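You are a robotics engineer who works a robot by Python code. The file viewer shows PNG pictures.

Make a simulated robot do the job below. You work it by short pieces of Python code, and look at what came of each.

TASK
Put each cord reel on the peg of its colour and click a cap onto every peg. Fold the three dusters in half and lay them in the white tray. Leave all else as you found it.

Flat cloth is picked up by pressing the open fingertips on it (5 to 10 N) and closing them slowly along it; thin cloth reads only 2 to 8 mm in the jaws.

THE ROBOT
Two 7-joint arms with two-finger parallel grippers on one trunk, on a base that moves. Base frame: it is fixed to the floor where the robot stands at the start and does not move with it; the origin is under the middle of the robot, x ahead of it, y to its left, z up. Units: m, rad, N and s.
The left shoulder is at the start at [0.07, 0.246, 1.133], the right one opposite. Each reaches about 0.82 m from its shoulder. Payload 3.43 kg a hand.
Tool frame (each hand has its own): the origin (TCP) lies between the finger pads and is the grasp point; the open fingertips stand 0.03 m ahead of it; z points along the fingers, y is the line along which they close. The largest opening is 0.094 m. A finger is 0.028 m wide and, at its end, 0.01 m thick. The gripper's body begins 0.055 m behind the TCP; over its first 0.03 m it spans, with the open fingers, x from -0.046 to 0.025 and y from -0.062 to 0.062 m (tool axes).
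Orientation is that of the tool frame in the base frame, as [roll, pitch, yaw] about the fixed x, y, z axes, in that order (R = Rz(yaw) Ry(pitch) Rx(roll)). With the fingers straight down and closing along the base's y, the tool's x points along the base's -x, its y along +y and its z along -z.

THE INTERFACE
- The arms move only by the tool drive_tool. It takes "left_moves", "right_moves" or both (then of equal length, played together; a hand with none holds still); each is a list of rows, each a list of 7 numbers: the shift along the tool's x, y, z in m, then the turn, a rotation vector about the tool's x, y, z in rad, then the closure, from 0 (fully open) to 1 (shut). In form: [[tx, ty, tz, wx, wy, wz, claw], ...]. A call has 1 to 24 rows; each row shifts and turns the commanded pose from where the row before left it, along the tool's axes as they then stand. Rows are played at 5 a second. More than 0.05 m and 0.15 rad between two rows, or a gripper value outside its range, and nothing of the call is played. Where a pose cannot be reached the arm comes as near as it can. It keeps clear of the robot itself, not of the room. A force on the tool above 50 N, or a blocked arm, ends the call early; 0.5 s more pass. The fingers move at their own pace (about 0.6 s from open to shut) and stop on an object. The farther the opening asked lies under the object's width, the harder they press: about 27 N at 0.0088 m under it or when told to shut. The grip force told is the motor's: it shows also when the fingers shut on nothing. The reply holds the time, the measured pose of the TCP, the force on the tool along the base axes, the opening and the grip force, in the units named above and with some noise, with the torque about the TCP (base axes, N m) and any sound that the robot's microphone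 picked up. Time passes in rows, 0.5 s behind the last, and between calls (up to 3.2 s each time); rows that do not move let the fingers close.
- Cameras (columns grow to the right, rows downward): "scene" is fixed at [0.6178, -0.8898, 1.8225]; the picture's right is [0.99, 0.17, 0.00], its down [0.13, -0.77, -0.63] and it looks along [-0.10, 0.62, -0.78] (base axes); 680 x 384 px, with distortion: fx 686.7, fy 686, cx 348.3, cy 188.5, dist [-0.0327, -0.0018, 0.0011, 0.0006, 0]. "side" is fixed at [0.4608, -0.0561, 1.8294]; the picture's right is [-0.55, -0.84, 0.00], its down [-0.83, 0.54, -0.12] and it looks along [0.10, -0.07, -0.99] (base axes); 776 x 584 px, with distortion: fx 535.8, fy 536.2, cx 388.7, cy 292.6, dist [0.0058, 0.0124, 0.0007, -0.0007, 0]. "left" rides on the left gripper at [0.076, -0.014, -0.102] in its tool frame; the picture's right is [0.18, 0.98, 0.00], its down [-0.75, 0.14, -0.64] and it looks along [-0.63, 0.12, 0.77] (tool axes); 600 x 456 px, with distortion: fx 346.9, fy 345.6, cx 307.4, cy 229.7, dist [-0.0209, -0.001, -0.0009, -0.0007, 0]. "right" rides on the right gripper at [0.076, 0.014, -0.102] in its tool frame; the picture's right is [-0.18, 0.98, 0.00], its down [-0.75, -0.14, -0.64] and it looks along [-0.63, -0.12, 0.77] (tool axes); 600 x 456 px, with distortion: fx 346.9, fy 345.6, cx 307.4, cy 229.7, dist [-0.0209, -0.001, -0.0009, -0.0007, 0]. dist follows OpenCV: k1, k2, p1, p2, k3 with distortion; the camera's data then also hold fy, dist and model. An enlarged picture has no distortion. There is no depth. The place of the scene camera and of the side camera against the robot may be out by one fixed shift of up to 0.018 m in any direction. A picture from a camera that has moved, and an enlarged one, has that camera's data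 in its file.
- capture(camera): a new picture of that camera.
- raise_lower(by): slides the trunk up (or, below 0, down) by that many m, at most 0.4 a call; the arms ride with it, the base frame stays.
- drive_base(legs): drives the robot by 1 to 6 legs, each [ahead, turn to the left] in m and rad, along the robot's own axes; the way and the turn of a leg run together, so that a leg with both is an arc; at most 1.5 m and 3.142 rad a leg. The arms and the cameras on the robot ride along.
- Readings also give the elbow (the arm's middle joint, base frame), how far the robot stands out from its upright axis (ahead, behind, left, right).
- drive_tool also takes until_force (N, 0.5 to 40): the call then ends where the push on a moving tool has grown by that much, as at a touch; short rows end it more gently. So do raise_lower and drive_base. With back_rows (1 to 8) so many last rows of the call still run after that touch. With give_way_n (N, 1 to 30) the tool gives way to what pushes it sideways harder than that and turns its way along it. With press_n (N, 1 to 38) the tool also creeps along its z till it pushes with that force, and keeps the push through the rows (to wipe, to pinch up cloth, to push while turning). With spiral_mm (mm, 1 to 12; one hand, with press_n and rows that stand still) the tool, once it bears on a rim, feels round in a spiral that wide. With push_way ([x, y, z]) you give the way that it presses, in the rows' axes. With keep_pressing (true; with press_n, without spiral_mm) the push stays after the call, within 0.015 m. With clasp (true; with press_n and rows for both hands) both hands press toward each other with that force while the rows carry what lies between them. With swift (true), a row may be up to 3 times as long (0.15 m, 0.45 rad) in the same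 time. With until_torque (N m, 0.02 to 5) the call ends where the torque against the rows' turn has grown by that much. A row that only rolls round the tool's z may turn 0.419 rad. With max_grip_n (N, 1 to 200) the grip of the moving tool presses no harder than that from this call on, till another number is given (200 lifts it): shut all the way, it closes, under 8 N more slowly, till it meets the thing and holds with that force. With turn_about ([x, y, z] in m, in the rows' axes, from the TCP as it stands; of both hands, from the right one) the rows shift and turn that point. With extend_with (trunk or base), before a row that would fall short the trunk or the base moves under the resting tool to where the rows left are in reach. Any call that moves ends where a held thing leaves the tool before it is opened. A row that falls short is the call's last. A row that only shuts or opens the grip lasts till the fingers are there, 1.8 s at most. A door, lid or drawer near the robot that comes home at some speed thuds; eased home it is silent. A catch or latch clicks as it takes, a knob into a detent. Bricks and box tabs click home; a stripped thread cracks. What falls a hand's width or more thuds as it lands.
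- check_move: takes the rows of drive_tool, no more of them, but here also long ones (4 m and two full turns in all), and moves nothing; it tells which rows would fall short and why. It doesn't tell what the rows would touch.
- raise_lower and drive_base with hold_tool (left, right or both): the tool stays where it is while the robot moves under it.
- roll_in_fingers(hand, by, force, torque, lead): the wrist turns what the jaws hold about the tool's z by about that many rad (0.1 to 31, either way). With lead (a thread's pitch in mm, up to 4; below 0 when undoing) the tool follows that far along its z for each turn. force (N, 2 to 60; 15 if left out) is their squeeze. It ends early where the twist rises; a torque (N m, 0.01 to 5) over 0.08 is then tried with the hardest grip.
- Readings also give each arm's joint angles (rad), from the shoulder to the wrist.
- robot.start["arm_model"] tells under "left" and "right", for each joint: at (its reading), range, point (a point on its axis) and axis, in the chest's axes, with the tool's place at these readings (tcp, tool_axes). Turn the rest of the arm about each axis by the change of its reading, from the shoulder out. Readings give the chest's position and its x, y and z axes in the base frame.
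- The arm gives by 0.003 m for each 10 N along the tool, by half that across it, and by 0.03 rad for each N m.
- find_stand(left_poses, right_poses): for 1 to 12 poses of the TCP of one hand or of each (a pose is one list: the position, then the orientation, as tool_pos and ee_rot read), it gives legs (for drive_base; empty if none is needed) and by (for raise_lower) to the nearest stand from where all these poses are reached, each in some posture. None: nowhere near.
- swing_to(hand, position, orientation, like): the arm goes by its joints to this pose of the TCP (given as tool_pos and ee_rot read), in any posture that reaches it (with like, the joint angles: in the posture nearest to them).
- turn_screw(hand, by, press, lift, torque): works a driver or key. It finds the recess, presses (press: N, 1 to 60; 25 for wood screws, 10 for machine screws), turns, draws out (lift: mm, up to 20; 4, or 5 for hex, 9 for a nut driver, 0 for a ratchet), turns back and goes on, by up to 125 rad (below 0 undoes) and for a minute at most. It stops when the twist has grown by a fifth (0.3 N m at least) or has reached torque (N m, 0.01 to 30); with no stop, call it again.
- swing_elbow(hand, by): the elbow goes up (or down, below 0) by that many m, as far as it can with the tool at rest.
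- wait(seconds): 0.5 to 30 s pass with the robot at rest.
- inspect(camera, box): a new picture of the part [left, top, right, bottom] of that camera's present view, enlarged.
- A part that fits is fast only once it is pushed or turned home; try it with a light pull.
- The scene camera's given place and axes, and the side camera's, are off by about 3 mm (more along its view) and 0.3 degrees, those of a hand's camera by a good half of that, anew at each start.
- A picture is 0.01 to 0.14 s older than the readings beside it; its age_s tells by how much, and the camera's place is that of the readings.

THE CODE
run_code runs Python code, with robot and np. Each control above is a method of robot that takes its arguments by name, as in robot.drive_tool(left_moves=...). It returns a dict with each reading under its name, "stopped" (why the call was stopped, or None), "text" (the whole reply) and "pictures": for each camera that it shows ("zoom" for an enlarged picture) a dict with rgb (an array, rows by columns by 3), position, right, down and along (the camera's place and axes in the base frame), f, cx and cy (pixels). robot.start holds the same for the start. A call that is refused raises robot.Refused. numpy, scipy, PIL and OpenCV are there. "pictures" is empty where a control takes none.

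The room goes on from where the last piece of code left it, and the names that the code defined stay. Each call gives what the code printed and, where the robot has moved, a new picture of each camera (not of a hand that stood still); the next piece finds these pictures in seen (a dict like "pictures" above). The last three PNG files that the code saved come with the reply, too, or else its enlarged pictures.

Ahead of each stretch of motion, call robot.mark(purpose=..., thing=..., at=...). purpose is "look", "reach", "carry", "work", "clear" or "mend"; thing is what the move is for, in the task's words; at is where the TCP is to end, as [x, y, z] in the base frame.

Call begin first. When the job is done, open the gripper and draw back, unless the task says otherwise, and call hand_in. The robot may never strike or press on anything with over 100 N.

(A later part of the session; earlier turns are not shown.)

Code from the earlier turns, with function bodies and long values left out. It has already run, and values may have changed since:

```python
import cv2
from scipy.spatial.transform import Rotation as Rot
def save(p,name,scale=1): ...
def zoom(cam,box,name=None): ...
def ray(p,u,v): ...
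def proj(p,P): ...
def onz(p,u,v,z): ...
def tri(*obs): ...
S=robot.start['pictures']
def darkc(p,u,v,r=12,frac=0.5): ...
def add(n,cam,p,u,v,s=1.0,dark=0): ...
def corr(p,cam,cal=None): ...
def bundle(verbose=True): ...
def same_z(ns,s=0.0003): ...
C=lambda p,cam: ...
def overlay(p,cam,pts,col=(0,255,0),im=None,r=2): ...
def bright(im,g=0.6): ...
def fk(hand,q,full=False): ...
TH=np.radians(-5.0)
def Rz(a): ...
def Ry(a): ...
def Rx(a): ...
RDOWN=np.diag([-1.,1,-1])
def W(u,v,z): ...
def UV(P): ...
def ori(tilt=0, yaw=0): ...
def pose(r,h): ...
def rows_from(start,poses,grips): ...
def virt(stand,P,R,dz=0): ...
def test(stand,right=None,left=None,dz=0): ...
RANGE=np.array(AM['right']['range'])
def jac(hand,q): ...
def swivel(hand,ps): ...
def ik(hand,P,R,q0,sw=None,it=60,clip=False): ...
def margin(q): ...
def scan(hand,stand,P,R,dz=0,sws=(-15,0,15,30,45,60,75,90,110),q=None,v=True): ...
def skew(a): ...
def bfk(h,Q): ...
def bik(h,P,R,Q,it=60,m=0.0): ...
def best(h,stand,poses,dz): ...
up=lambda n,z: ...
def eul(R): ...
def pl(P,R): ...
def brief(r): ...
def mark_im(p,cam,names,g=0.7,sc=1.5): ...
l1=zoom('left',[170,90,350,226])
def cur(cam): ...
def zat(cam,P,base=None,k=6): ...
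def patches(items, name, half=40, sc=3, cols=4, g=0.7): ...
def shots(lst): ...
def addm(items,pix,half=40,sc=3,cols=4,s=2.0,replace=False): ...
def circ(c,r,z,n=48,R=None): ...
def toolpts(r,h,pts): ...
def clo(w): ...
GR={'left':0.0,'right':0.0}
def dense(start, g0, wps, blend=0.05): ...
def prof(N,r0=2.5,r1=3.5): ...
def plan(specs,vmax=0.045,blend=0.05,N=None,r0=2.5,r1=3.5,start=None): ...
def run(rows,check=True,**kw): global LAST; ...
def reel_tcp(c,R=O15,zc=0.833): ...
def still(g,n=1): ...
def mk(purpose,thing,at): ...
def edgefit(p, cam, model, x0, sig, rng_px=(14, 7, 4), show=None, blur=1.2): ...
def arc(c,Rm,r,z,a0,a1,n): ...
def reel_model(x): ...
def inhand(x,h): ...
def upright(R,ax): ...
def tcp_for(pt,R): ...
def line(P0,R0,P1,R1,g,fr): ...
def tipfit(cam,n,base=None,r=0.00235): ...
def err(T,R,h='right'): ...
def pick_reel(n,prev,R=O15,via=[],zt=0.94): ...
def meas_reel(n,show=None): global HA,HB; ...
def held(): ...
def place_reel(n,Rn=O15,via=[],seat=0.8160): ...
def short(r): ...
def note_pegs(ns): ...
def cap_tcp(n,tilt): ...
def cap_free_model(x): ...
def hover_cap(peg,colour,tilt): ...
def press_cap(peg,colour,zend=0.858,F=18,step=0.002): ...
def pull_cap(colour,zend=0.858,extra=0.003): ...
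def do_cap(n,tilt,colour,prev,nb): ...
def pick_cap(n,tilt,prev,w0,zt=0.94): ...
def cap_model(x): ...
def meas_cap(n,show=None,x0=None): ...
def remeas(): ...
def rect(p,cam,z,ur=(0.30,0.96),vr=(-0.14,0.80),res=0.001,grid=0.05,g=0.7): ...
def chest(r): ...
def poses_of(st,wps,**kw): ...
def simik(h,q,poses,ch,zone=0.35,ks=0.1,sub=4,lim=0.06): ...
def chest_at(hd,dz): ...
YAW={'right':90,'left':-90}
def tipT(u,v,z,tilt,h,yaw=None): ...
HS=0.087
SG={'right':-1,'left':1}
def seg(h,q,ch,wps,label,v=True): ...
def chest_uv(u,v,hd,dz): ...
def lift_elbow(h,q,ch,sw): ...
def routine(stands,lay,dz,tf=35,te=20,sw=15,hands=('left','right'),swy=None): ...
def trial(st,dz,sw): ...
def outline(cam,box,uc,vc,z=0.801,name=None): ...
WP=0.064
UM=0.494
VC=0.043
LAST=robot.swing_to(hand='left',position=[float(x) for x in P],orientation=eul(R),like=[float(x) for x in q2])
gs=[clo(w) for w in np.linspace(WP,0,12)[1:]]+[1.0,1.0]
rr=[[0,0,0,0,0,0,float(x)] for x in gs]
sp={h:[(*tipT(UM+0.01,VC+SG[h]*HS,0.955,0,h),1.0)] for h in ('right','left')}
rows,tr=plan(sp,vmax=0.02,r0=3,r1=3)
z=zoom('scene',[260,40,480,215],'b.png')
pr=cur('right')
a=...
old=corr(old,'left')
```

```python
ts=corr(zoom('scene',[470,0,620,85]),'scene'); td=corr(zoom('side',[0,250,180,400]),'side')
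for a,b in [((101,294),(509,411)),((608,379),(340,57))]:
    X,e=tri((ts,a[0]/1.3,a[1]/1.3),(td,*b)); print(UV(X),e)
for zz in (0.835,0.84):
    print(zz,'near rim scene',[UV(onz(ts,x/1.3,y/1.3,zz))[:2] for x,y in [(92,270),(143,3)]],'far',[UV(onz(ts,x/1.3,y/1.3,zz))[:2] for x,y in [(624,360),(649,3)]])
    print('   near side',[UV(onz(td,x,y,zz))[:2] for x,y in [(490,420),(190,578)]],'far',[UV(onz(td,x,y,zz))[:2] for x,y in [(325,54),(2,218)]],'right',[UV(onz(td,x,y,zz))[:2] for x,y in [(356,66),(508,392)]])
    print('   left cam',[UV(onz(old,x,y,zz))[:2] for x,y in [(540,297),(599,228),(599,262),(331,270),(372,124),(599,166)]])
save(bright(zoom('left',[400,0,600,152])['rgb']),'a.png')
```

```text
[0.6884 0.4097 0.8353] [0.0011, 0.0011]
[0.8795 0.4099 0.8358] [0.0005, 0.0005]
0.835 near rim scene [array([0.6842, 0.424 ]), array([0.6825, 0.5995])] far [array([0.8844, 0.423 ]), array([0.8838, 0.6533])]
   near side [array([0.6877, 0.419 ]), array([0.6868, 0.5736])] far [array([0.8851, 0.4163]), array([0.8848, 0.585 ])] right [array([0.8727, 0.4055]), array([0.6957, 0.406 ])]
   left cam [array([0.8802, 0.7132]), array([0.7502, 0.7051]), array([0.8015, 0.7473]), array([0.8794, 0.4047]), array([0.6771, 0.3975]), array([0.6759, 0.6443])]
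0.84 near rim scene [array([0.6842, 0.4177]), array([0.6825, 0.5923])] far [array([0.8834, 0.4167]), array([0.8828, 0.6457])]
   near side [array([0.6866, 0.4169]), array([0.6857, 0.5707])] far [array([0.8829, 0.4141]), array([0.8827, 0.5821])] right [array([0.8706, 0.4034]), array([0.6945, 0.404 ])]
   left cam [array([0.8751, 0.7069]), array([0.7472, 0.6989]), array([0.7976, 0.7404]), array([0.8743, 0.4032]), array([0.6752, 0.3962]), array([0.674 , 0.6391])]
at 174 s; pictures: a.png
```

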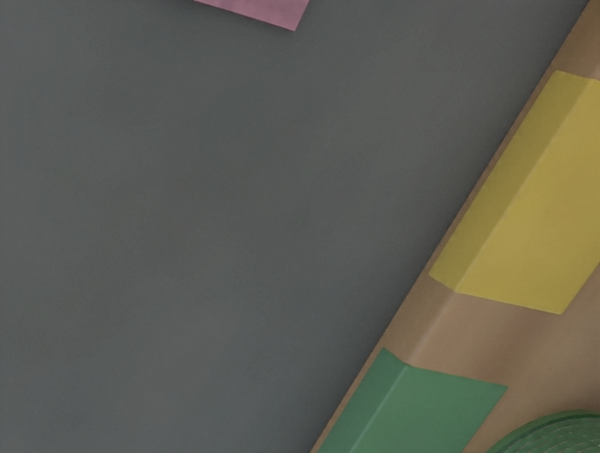

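```python
TV=0.556
def PR(tilt=0,yaw=0): return Rz(TH+np.radians(yaw))@Ry(-np.radians(tilt))
OFF={h:(np.array([0,SG[h]*HS,0.03]),Rz(np.radians(YAW[h]))@RDOWN) for h in SG}
def pair_now():
    Rs=[pose(LAST,h)[1]@OFF[h][1].T for h in SG]; Rm=Rot.from_matrix(np.array(Rs)).mean().as_matrix()
    return np.mean([pose(LAST,h)[0]-Rm@OFF[h][0] for h in SG],0),Rm
def pair_plan(wps,g=None,vmax=0.03,r0=3,r1=3.5,blend=0.06,wmax=0.10):
    # wps: (u, v, z, tilt, yaw[, blend]) of the point midway between the fingertips
    st=pair_now(); g0=GR['right']; g=g or [g0]*len(wps)
    P,R,G=dense(st,g0,[(W(*w[:3]),PR(w[3],w[4]),gg)+tuple(w[5:]) for w,gg in zip(wps,g)],blend); M=R.as_matrix()
    ds=np.maximum.reduce([np.linalg.norm(np.diff(P+M@OFF[h][0],axis=0),axis=1)/vmax for h in SG]+[(R[:-1].inv()*R[1:]).magnitude()/wmax])+1e-7
    s=np.r_[0,np.cumsum(ds)]; N=1
    while prof(N,r0,r1)[1]*s[-1]>1: N+=1
    x=np.interp(prof(N,r0,r1)[0]*s[-1],s,np.arange(len(s))); i=np.round(x).astype(int); out={}; tr={}
    Pi=np.stack([np.interp(x,np.arange(len(s)),P[:,k]) for k in range(3)],1)
    for h in SG:
        p0,r0_=pose(LAST,h); dp=p0-(st[0]+st[1]@OFF[h][0])
        tr[h]=[(Pi[k]+M[i[k]]@OFF[h][0]+dp*(1-(k+1)/N),M[i[k]]@OFF[h][1]) for k in range(N)]
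        out[h+'_moves']=rows_from((p0,r0_),tr[h],G[i])
    return out,tr
def predict(tr):
    for h in tr:
        o=simik(h,LAST[h+'_joint angles'],tr[h],chest(LAST)); Q=np.array([x[0] for x in o]); mg=np.minimum(Q-RANGE[:,0],RANGE[:,1]-Q)
        print('  predict',h,len(o),'rows; end q',np.round(Q[-1],2),'elbow',np.round(o[-1][1],3),'max v %.3f'%max(x[1][1] for x in o),'sw %.0f'%o[-1][2],'margin %.2f'%mg.min(),'step %.2f'%np.abs(np.diff(Q,axis=0)).max())
def heading(): c=chest(LAST); return np.degrees(np.arctan2(c[1][1,0],c[1][0,0])-TH)
c,Rm=pair_now(); print(UV(c)); u,v,_=UV(c)
rows,tr=pair_plan([(u,v,0.985,0,0)],vmax=0.02,r0=1.5,r1=2); predict(tr)
mk('carry','beige duster',W(0.74,TV-HS,0.845))
run(rows)
LAST=robot.drive_base(legs=[[0.0,float(np.radians(16-heading()))]]); short(LAST); print(heading(),UV(chest(LAST)[0]),UV(pair_now()[0]))
rows,tr=pair_plan([(0.83,TV,0.985,33,0)]); predict(tr); print(robot.check_move(**rows)['text'])
```

```text
[0.5052 0.0424 0.952 ]
  predict right 3 rows; end q [ 2.43 -0.08  0.51  1.57 -0.04 -1.09 -1.38] elbow [ 0.223 -0.007  1.383] max v -0.006 sw 15 margin 0.29 step 0.04
  predict left 3 rows; end q [ 2.77 -0.    0.51  2.13 -0.06 -0.82  0.09] elbow [0.468 0.365 1.442] max v 0.365 sw 10 margin 0.20 step 0.06
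t=175.6 stopped=None
 right uvz [ 0.5047 -0.0446  1.0146] F [ 0.2  0.6 -1.1] T [-0.04  0.03 -0.01] w 0.0024 gf 25.9 elbow [ 0.224 -0.002  1.384] q [ 2.44 -0.1   0.5   1.58 -0.02 -1.08 -1.4 ]
 left uvz [0.5049 0.1292 1.015 ] F [ 0.5  0.  -0.5] T [-0.06  0.08 -0.02] w 0.0024 gf 25.7 elbow [0.46  0.361 1.443] q [ 2.78 -0.03  0.5   2.12 -0.02 -0.82  0.05]
t=179.0 stopped=None
 right uvz [0.6634 0.4362 1.0147] F [-0.4  1.3 -0.5] T [-0.11  0.03 -0.02] w 0.0024 gf 26.7 elbow [0.485 0.215 1.384] q [ 2.44 -0.1   0.5   1.57 -0.02 -1.08 -1.4 ]
 left uvz [0.5132 0.5241 1.0149] F [ 0.4 -0.2  0.5] T [-0.03 -0.02 -0.03] w 0.0024 gf 24.7 elbow [0.29  0.604 1.443] q [ 2.78 -0.03  0.5   2.12 -0.02 -0.81  0.05]
16.338023595454498 [0.1644 0.3337 1.1815] [0.5883 0.4802 0.9848]
  predict right 15 rows; end q [ 2.27 -0.33  0.28  1.26 -0.49 -0.72 -0.19] elbow [0.489 0.277 1.335] max v 0.280 sw 0 margin 0.05 step 0.15
  predict left 15 rows; end q [ 2.09  0.16  0.56  1.19 -0.72 -0.63 -1.02] elbow [0.406 0.693 1.302] max v 0.693 sw 32 margin 0.20 step 0.12
every row is in reach
at 180 s; pictures: scene, right, left, side
```

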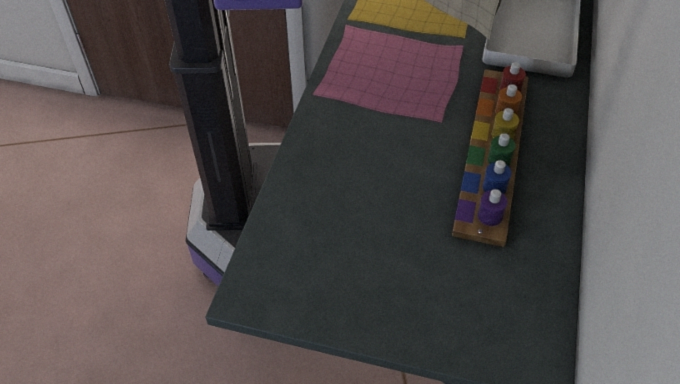

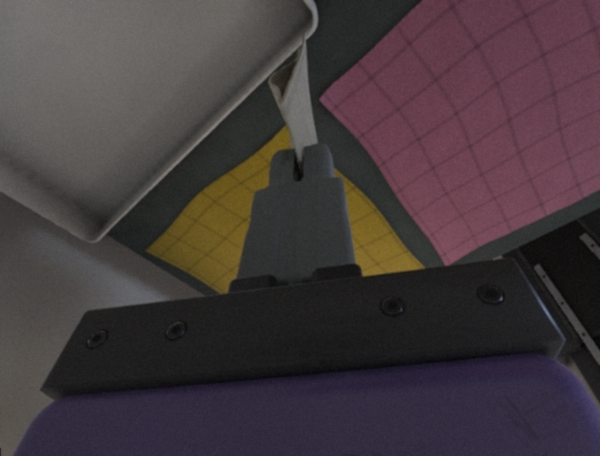

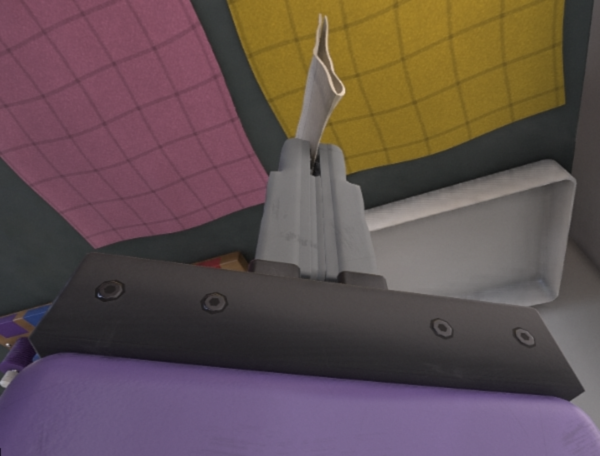

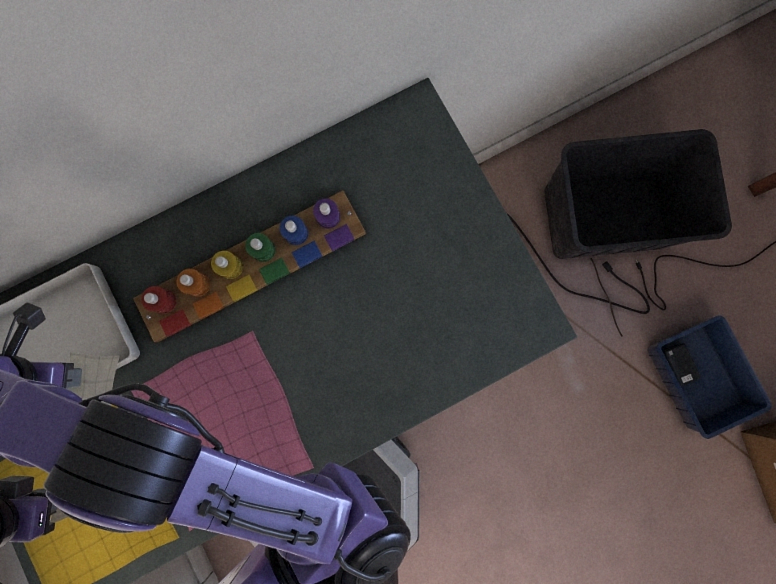

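```python
pl_=corr(cur('left'),'left'); pr=corr(cur('right'),'right')
print([UV(onz(pl_,x,y,0.836)) for x,y in [(573,180),(556,297)]],UV(onz(pr,95,240,0.836)),UV(onz(pr,316,20,0.836)))
rows,tr=pair_plan([(0.835,TV,0.985,30,0,0.05),(0.845,TV,0.945,30,0)]); predict(tr)
run(rows)
```

```text
[array([0.6911, 0.7303, 0.836 ]), array([0.8791, 0.7319, 0.836 ])] [0.687  0.7252 0.836 ] [0.6894 0.4079 0.836 ]
  predict right 17 rows; end q [ 2.11 -0.27  0.31  1.12 -0.55 -0.78 -0.2 ] elbow [0.519 0.27  1.298] max v 0.279 sw 8 margin 0.05 step 0.18
  predict left 17 rows; end q [ 1.93  0.11  0.6   0.99 -0.66 -0.71 -1.09] elbow [0.426 0.683 1.261] max v 0.691 sw 34 margin 0.20 step 0.15
t=185.0 stopped=None
 right uvz [0.83   0.4688 0.9709] F [-1.2  2.1  0.3] T [-0.25 -0.07 -0.06] w 0.0024 gf 26.5 elbow [0.533 0.251 1.293] q [ 2.07 -0.18  0.44  1.12 -0.74 -0.85 -0.09]
 left uvz [0.8296 0.6422 0.9708] F [ 0.9 -0.7  0.3] T [-0.01  0.15  0.06] w 0.0024 gf 25.7 elbow [0.427 0.677 1.265] q [ 1.95  0.09  0.55  1.   -0.59 -0.69 -1.12]
at 185 s; pictures: scene, right, left, side
```

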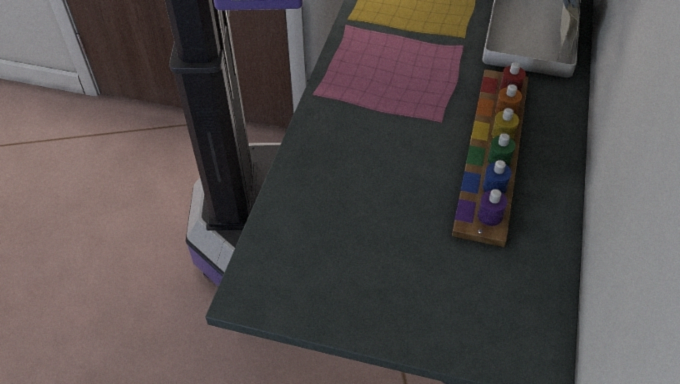

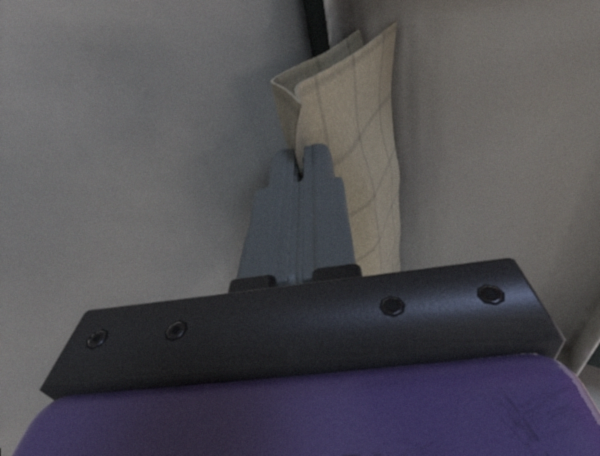

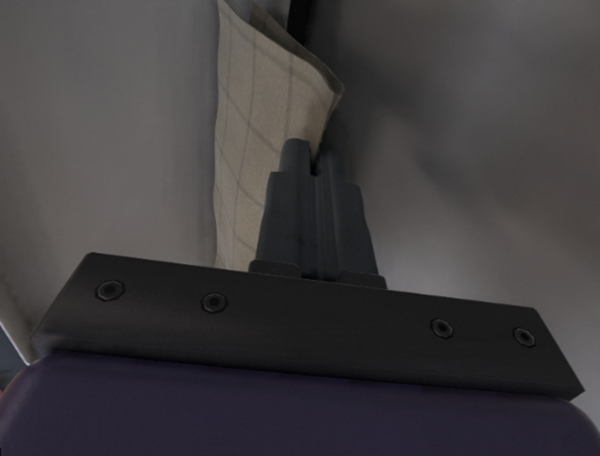

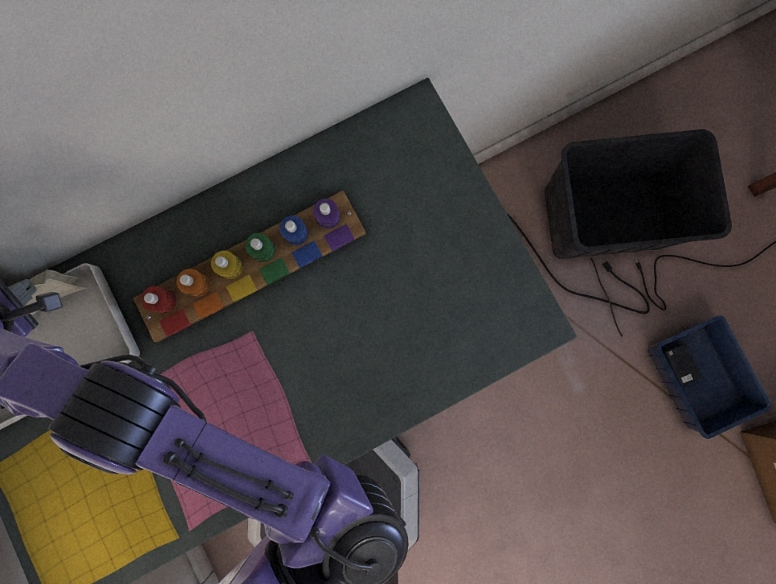

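```python
pr=cur('right'); pl_=cur('left')
ts=zoom('scene',[510,0,630,68]); td=zoom('side',[0,245,120,335])
save(bright(ts['rgb']),'a.png'); save(bright(td['rgb']),'b.png')
for q in [(397,22),(359,30),(400,200)]: print([np.round(UV(onz(corr(pr,'right'),*q,zz)),3) for zz in (0.82,0.83)])
for q in [(218,2),(215,150),(217,260)]: print([np.round(UV(onz(corr(pl_,'left'),*q,zz)),3) for zz in (0.82,0.83)])
```

```text
[array([0.847, 0.437, 0.82 ]), array([0.843, 0.435, 0.83 ])]
[array([0.872, 0.44 , 0.82 ]), array([0.868, 0.438, 0.83 ])]
[array([0.848, 0.572, 0.82 ]), array([0.844, 0.564, 0.83 ])]
[array([0.845, 0.682, 0.82 ]), array([0.842, 0.683, 0.83 ])]
[array([0.846, 0.584, 0.82 ]), array([0.842, 0.59 , 0.83 ])]
[array([0.851, 0.462, 0.82 ]), array([0.847, 0.473, 0.83 ])]
at 187 s; pictures: a.png, b.png
```

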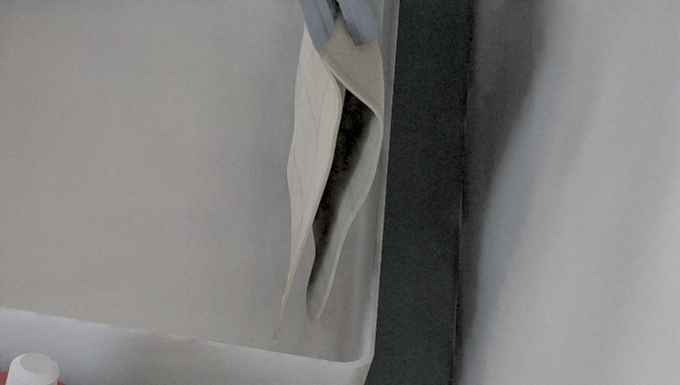

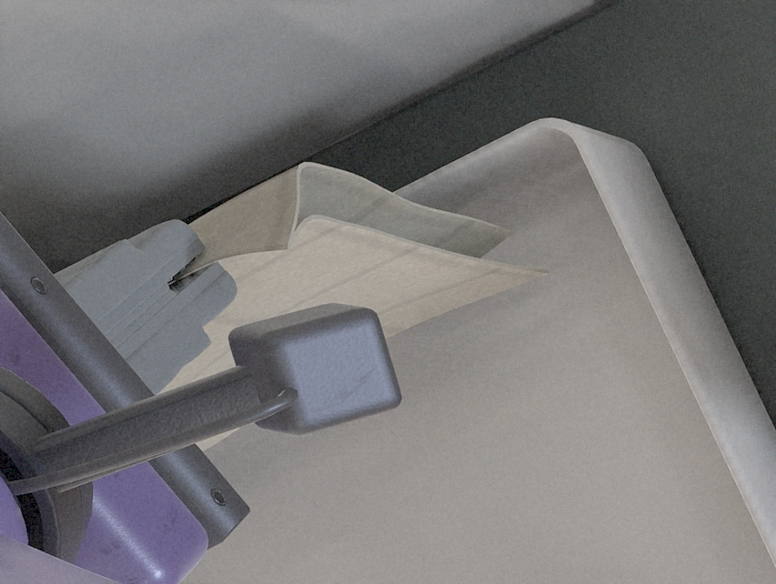

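```python
TV=0.565
rows,tr=pair_plan([(0.859,TV,0.929,30,0,0.008),(0.828,TV,0.912,29,0,0.02),(0.745,TV,0.823,21,0,0.01),(0.736,TV,0.814,20,0)],vmax=0.014,r0=2,r1=3); predict(tr)
mk('carry','beige duster',tr['right'][-1][0])
run(rows)
ts=zoom('scene',[470,0,620,85]); save(bright(ts['rgb']),'a.png')
td=zoom('side',[0,250,180,400]); save(bright(td['rgb']),'b.png')
```

```text
predict right 16 rows; end q [ 1.86 -0.12  0.62  1.29 -1.09 -0.87  0.25] elbow [0.556 0.245 1.239] max v 0.254 sw 34 margin 0.23 step 0.07
  predict left 16 rows; end q [ 1.93  0.11  0.37  1.34 -0.71 -0.45 -1.05] elbow [0.425 0.69  1.257] max v 0.690 sw 23 margin 0.48 step 0.08
t=190.4 stopped=None
 right uvz [0.7258 0.4784 0.8428] F [-0.4  1.5 -0.2] T [-0.15 -0.07 -0.01] w 0.0024 gf 26.5 elbow [0.535 0.273 1.255] q [ 1.93 -0.25  0.45  1.29 -0.87 -0.73  0.12]
 left uvz [0.7258 0.6519 0.8423] F [ 0.8 -0.   0. ] T [-0.08  0.07  0.  ] w 0.0024 gf 25.9 elbow [0.424 0.692 1.257] q [ 1.93  0.12  0.38  1.34 -0.74 -0.44 -1.02]
at 191 s; pictures: scene, right, left, side, a.png, b.png
```

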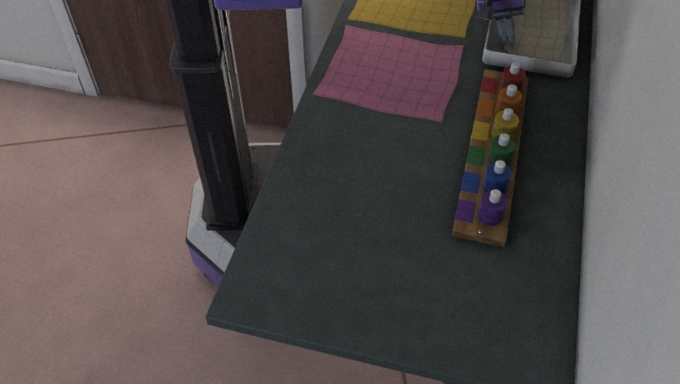

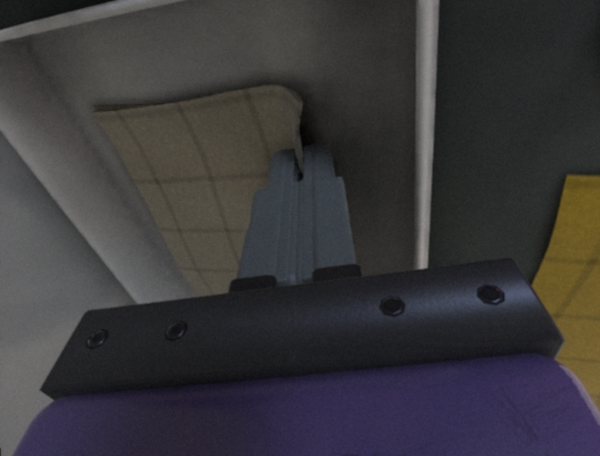

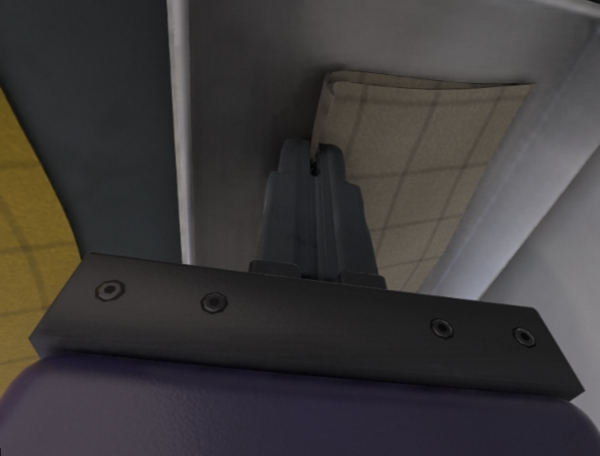

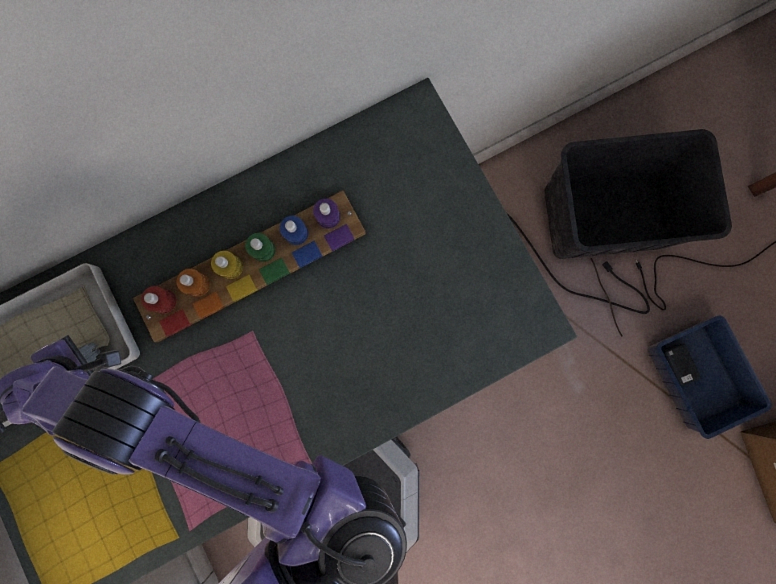

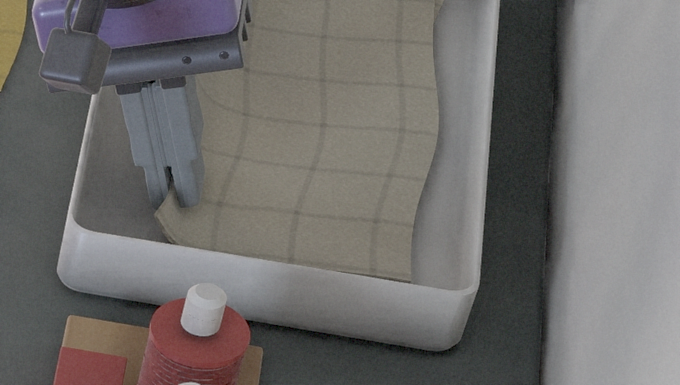

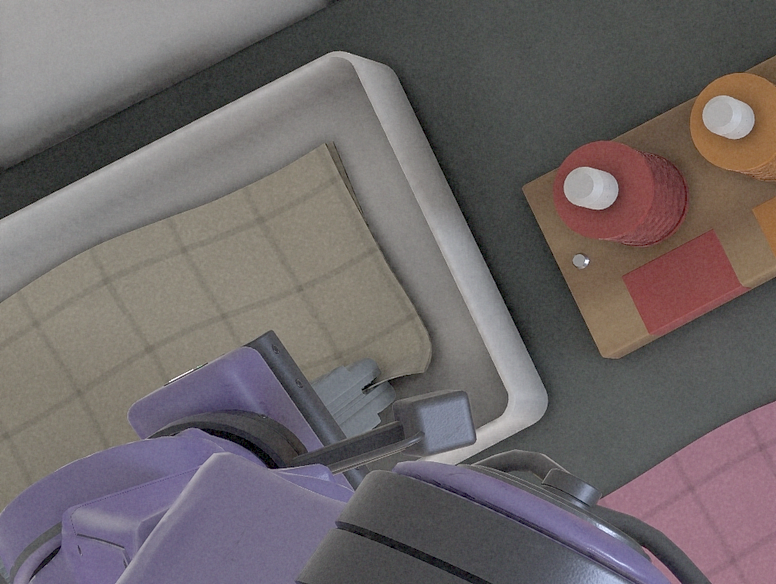

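```python
outline('scene',[300,15,480,130],0.494,0.321)
def simpair(q,c,wps,label):
    out={}
    for h in ('right','left'):
        w=[(W(*x[:3])+PR(x[3],x[4])@OFF[h][0],PR(x[3],x[4])@OFF[h][1]) for x in wps]
        out[h]=seg(h,q[h],c,w,label)
    return out
for hd in (16.3,2):
    print('heading',hd)
    q={h:np.array(LAST[h+'_joint angles']) for h in SG}; c=chest(LAST); c2=(c[0],Rz(TH+np.radians(hd)))
    q=simpair(q,c,[(0.715,TV,0.875,20,0)],'clear')
    q=simpair(q,c2,[(0.494,0.321,0.87,0,0),(0.494,0.321,0.80,0,0)],'pinch')
    q=simpair(q,c2,[(0.53,0.321,0.93,0,0),(0.57,0.36,0.985,3,0)],'lift')
    q=simpair(q,c,[(0.69,TV-0.02,0.985,15,0),(0.845,TV,0.985,30,0),(0.857,TV,0.935,30,0)],'tray')
    q=simpair(q,c,[(0.736,TV,0.82,20,0)],'lay')
```

```text
v 0.211 near 0.3460 far 0.6275 mid 0.4868 len 0.282
  v 0.234 near 0.3495 far 0.6280 mid 0.4888 len 0.278
  v 0.281 near 0.3550 far 0.6335 mid 0.4943 len 0.279
  v 0.321 near 0.3550 far 0.6390 mid 0.4970 len 0.284
  v 0.361 near 0.3575 far 0.6380 mid 0.4978 len 0.280
  v 0.408 near 0.3595 far 0.6350 mid 0.4973 len 0.275
  v 0.431 near 0.3570 far 0.6350 mid 0.4960 len 0.278
  mid row: v 0.1945 0.4495
heading 16.3
   right clear        [ 2.11 -0.18  0.56  1.46 -0.88 -0.81  0.2 ] elbow [0.53 0.25 1.3 ] max v 0.26 sw 23 margin 0.19 j2 err 0.000 maxstep 0.05
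   left  clear        [ 2.13  0.17  0.37  1.53 -0.72 -0.48 -1.  ] elbow [0.4  0.7  1.31] max v 0.70 sw 24 margin 0.55 j2 err 0.000 maxstep 0.07
   right pinch        [ 2.25  0.18  0.26  2.43 -1.9  -0.4   0.86] elbow [0.54 0.14 1.34] max v 0.24 sw 22 margin 0.02 j4 err 0.000 maxstep 0.41
   left  pinch        [ 2.18 -0.34  0.64  1.91 -0.78 -0.5  -0.23] elbow [0.42 0.55 1.32] max v 0.69 sw 21 margin 0.05 j2 err 0.000 maxstep 0.11
   right lift         [ 2.75  0.5   0.47  2.34 -0.67 -0.97 -0.01] elbow [0.46 0.03 1.41] max v 0.17 sw 35 margin 0.02 j4 err 0.000 maxstep 0.37
   left  lift         [ 2.38  0.11  0.88  1.86 -0.55 -1.09 -0.34] elbow [0.37 0.66 1.38] max v 0.66 sw 36 margin 0.12 j2 err 0.000 maxstep 0.13
   right tray         [ 1.95 -0.12  0.58  1.   -0.89 -0.96 -0.05] elbow [0.55 0.24 1.26] max v 0.24 sw 28 margin 0.21 j4 err 0.000 maxstep 0.16
   left  tray         [ 1.79  0.17  0.84  0.87 -0.87 -0.83 -1.04] elbow [0.43 0.7  1.22] max v 0.75 sw 49 margin 0.54 j2 err 0.000 maxstep 0.18
   right lay          [ 1.89 -0.13  0.6   1.3  -1.05 -0.85  0.23] elbow [0.55 0.25 1.25] max v 0.25 sw 31 margin 0.26 j2 err 0.000 maxstep 0.08
   left  lay          [ 1.85  0.28  0.61  1.35 -1.07 -0.62 -0.81] elbow [0.41 0.73 1.24] max v 0.73 sw 40 margin 0.59 j2 err 0.000 maxstep 0.12
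heading 2
   right clear        [ 2.11 -0.18  0.56  1.46 -0.88 -0.81  0.2 ] elbow [0.53 0.25 1.3 ] max v 0.26 sw 23 margin 0.19 j2 err 0.000 maxstep 0.05
   left  clear        [ 2.13  0.17  0.37  1.53 -0.72 -0.48 -1.  ] elbow [0.4  0.7  1.31] max v 0.70 sw 24 margin 0.55 j2 err 0.000 maxstep 0.07
   right pinch        [ 2.21  0.01  0.45  2.23 -1.38 -0.42  0.32] elbow [0.49 0.11 1.33] max v 0.16 sw 24 margin 0.24 j4 err 0.000 maxstep 0.16
   left  pinch        [ 2.32 -0.34  0.46  2.12 -0.63 -0.22 -0.33] elbow [0.44 0.48 1.34] max v 0.62 sw 8 margin 0.06 j2 err 0.000 maxstep 0.12
   right lift         [ 2.5   0.32  0.75  2.09 -0.63 -1.04 -0.08] elbow [0.43 0.03 1.39] max v 0.10 sw 36 margin 0.24 j4 err 0.000 maxstep 0.16
   left  lift         [ 2.64  0.21  0.58  2.11 -0.45 -0.89 -0.41] elbow [0.38 0.63 1.42] max v 0.63 sw 25 margin 0.11 j2 err 0.000 maxstep 0.15
   right tray         [ 1.95 -0.12  0.58  1.   -0.89 -0.96 -0.05] elbow [0.55 0.24 1.26] max v 0.24 sw 28 margin 0.28 j2 err 0.000 maxstep 0.16
   left  tray         [ 1.84  0.12  0.69  0.87 -0.71 -0.77 -1.11] elbow [0.43 0.69 1.24] max v 0.72 sw 40 margin 0.35 j1 err 0.000 maxstep 0.19
   right lay          [ 1.88 -0.13  0.6   1.3  -1.05 -0.85  0.23] elbow [0.55 0.25 1.25] max v 0.25 sw 31 margin 0.26 j2 err 0.000 maxstep 0.08
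   left  lay          [ 1.91  0.18  0.46  1.35 -0.87 -0.51 -0.93] elbow [0.42 0.71 1.25] max v 0.71 sw 30 margin 0.54 j2 err 0.000 maxstep 0.12
at 191 s; pictures: 362_zoom.png
```

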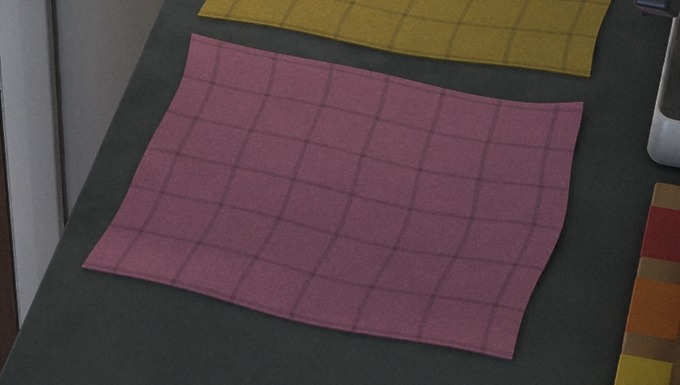

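```python
q={h:np.array(LAST[h+'_joint angles']) for h in SG}; c=chest(LAST)
q=simpair(q,c,[(0.715,TV,0.875,20,0)],'clear')
q=simpair(q,c,[(0.494,0.60,0.87,0,0),(0.494,0.60,0.80,0,0)],'pinch')
q=simpair(q,c,[(0.52,0.595,0.93,0,0),(0.57,0.585,0.975,5,0)],'lift')
q=simpair(q,c,[(0.845,TV,0.975,30,0),(0.857,TV,0.935,30,0)],'tray')
q=simpair(q,c,[(0.736,TV,0.82,20,0)],'lay')
outline('side',[0,390,200,584],0.494,0.602)
```

```text
right clear        [ 2.11 -0.18  0.56  1.46 -0.88 -0.81  0.2 ] elbow [0.53 0.25 1.3 ] max v 0.26 sw 23 margin 0.19 j2 err 0.000 maxstep 0.05
   left  clear        [ 2.13  0.17  0.37  1.53 -0.72 -0.48 -1.  ] elbow [0.4  0.7  1.31] max v 0.70 sw 24 margin 0.55 j2 err 0.000 maxstep 0.07
   right pinch        [ 1.9  -0.22  0.82  1.65 -0.94 -0.89  0.52] elbow [0.53 0.27 1.25] max v 0.28 sw 43 margin 0.17 j2 err 0.000 maxstep 0.07
   left  pinch        [ 2.23  0.26  0.13  2.03 -0.83 -0.38 -0.98] elbow [0.37 0.73 1.33] max v 0.74 sw 17 margin 0.44 j4 err 0.000 maxstep 0.12
   right lift         [ 2.18  0.06  1.03  1.71 -0.7  -1.28  0.43] elbow [0.54 0.19 1.33] max v 0.27 sw 46 margin 0.22 j2 err 0.000 maxstep 0.09
   left  lift         [ 2.6   0.39  0.32  1.97 -0.49 -0.89 -1.01] elbow [0.29 0.73 1.4 ] max v 0.74 sw 28 margin 0.37 j1 err 0.000 maxstep 0.15
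   right tray         [ 1.85 -0.01  0.83  1.   -1.14 -1.12  0.05] elbow [0.57 0.22 1.24] max v 0.22 sw 45 margin 0.40 j2 err 0.000 maxstep 0.14
   left  tray         [ 1.88  0.07  0.56  0.87 -0.53 -0.72 -1.19] elbow [0.43 0.67 1.24] max v 0.73 sw 32 margin 0.40 j1 err 0.000 maxstep 0.20
   right lay          [ 1.8  -0.02  0.75  1.3  -1.21 -0.99  0.31] elbow [0.57 0.22 1.23] max v 0.22 sw 44 margin 0.38 j2 err 0.000 maxstep 0.08
   left  lay          [ 1.95  0.1   0.36  1.35 -0.66 -0.44 -1.07] elbow [0.42 0.69 1.26] max v 0.69 sw 22 margin 0.48 j2 err 0.000 maxstep 0.12
  v 0.492 near 0.3535 far 0.4945 mid 0.4240 len 0.141
  v 0.515 near 0.3560 far 0.5010 mid 0.4285 len 0.145
  v 0.562 near 0.3575 far 0.5495 mid 0.4535 len 0.192
  v 0.602 near 0.3560 far 0.6050 mid 0.4805 len 0.249
  v 0.642 near 0.3570 far 0.6370 mid 0.4970 len 0.280
  v 0.689 near 0.3750 far 0.6280 mid 0.5015 len 0.253
  v 0.712 near 0.3870 far 0.6290 mid 0.5080 len 0.242
  mid row: v 0.4855 0.7285
at 191 s; pictures: 363_zoom.png
```

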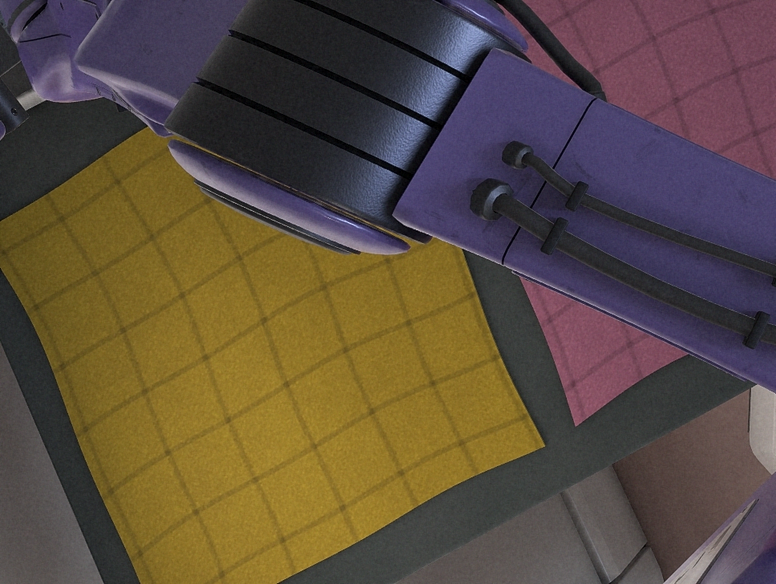

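```python
def release(name):
    mk('clear',name+' duster',W(0.705,TV-HS,0.90))
    g=clo(0.022)
    run({'right_moves':still(g,2),'left_moves':still(g,2)},check=False)
release('beige')
UM,VC,YW=0.4935,0.601,0.8
rows,tr=pair_plan([(0.718,TV,0.885,20,0,0.03),(UM+0.01,VC,0.875,2,YW,0.04),(UM,VC,0.83,0,YW)],g=[clo(0.022),clo(WP),clo(WP)],vmax=0.04); predict(tr)
mk('reach','yellow duster',tipT(UM,VC-HS,0.801,0,'right')[0])
run(rows)
td=zoom('side',[0,250,180,400]); save(bright(td['rgb']),'b.png')
ts=zoom('scene',[470,0,620,85]); save(bright(ts['rgb']),'a.png')
ims=[rect(cur(h),h,0.801,(0.33,0.66),(VC+SG[h]*HS-0.06,VC+SG[h]*HS+0.06),res=0.0005,grid=0.02) for h in ('left','right')]
for im in ims: cv2.line(im,(0,int((0.66-UM)/0.0005)),(240,int((0.66-UM)/0.0005)),(0,255,0),1)
save(np.hstack(ims),'c.png')
```

```text
t=191.3 stopped=None
 right uvz [0.7257 0.4785 0.8425] F [-0.4  1.2  0. ] T [-0.18 -0.04 -0.03] w 0.0224 gf 0.0 elbow [0.535 0.273 1.255] q [ 1.93 -0.25  0.45  1.29 -0.87 -0.73  0.12]
 left uvz [0.7259 0.6522 0.8421] F [1.  0.6 0.3] T [-0.08  0.12 -0.02] w 0.0224 gf 0.0 elbow [0.424 0.692 1.257] q [ 1.93  0.12  0.38  1.34 -0.74 -0.44 -1.03] 
  left_mean force: [0.9, 0.2, 0.25] 
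  right_mean force: [-0.38, 1.43, -0.1]
  predict right 11 rows; end q [ 1.98 -0.2   0.86  1.69 -0.88 -0.93  0.49] elbow [0.532 0.267 1.275] max v 0.268 sw 42 margin 0.18 step 0.10
  predict left 11 rows; end q [ 2.33  0.3   0.14  2.08 -0.79 -0.46 -0.98] elbow [0.352 0.731 1.352] max v 0.736 sw 19 margin 0.42 step 0.13
t=194.1 stopped=None
 right uvz [0.4948 0.5149 0.8597] F [-0.2  0.2 -0.4] T [ 0.   -0.03  0.01] w 0.0644 gf 0.1 elbow [0.523 0.275 1.283] q [ 2.02 -0.23  0.83  1.69 -0.82 -0.87  0.45]
 left uvz [0.4926 0.6899 0.8604] F [-0.2  0.7 -0.1] T [-0.09 -0.02  0.  ] w 0.0644 gf 0.1 elbow [0.349 0.733 1.351] q [ 2.34  0.31  0.13  2.08 -0.78 -0.46 -1.  ]
at 194 s; pictures: scene, right, left, side, b.png, a.png, c.png
```

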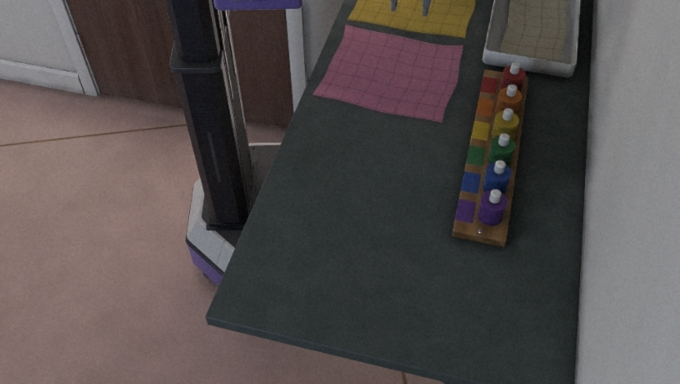

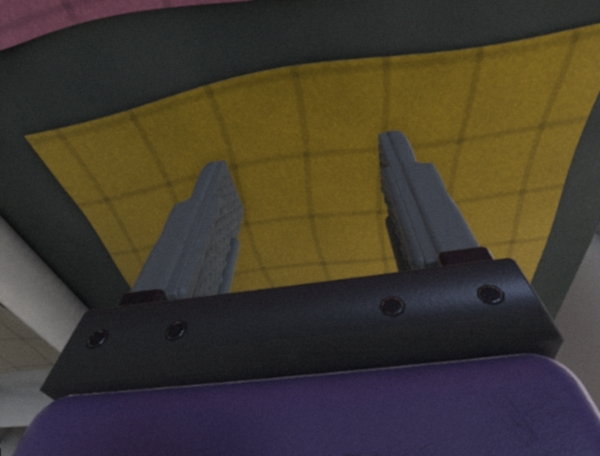

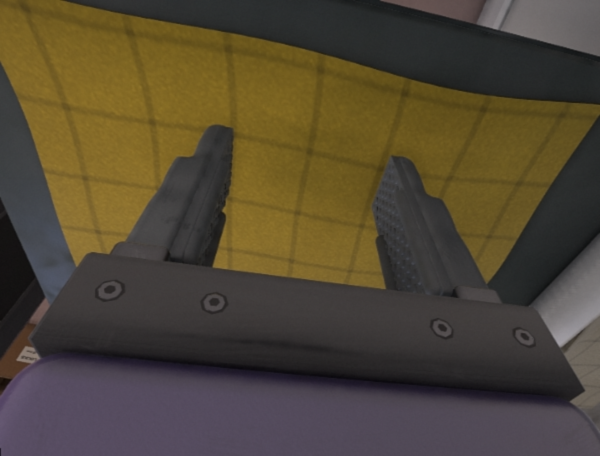

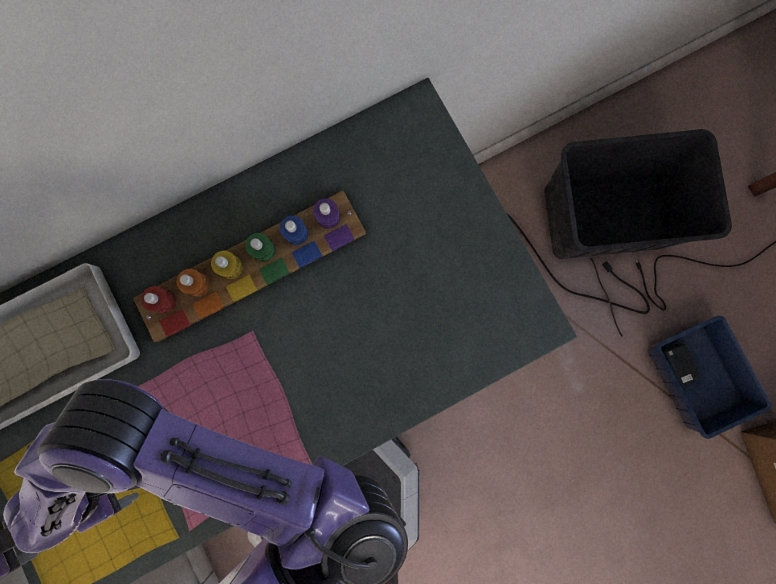

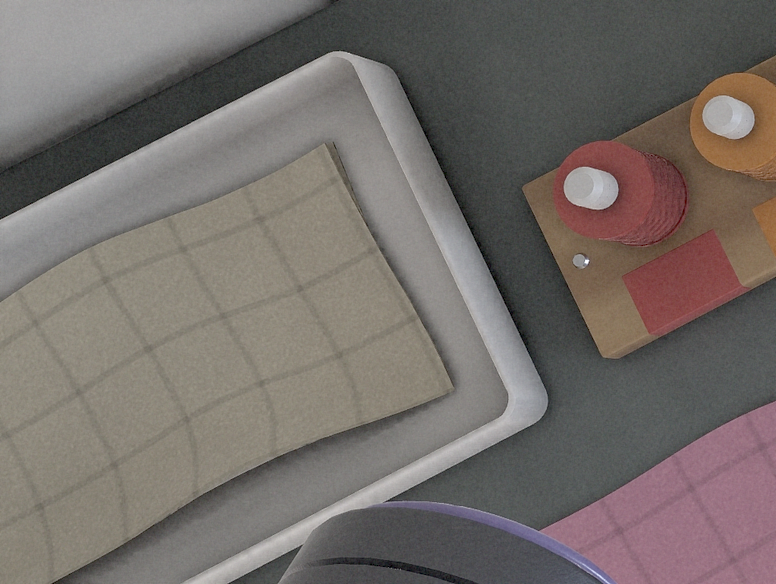

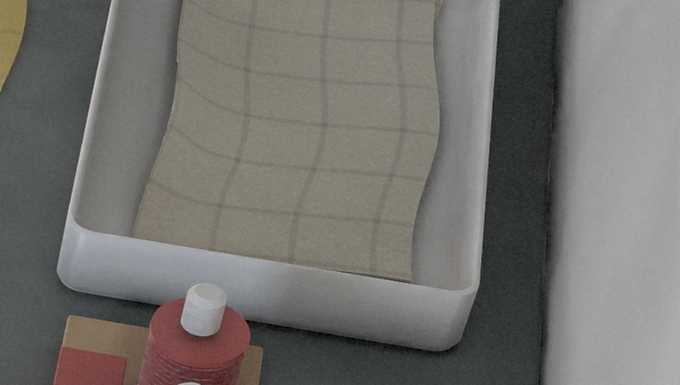

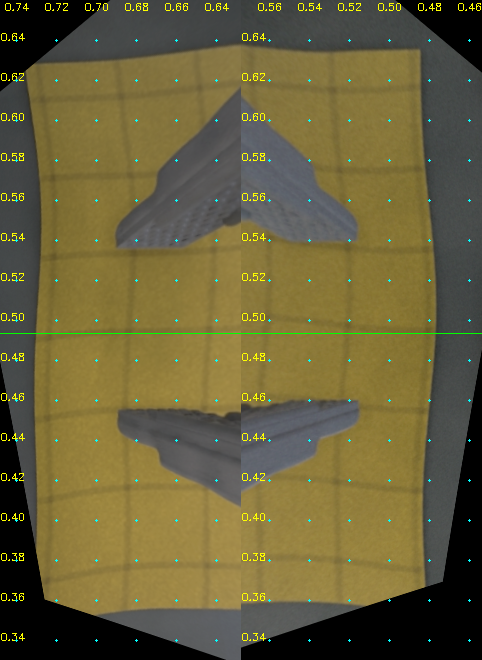

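```python
ts=zoom('scene',[485,0,598,64]); save(bright(ts['rgb'],0.8),'a.png',1.5)
td=zoom('side',[0,320,130,418]); save(bright(td['rgb'],0.8),'b.png',1.2)
a=rect(zoom('scene',[470,0,620,85]),'scene',0.806,(0.67,0.90),(0.39,0.74),res=0.0006,grid=0.02)
b=rect(zoom('side',[0,250,200,430]),'side',0.806,(0.67,0.90),(0.39,0.74),res=0.0006,grid=0.02)
save(np.vstack([a,b]),'c.png')
```

```text
at 194 s; pictures: a.png, b.png, c.png
```

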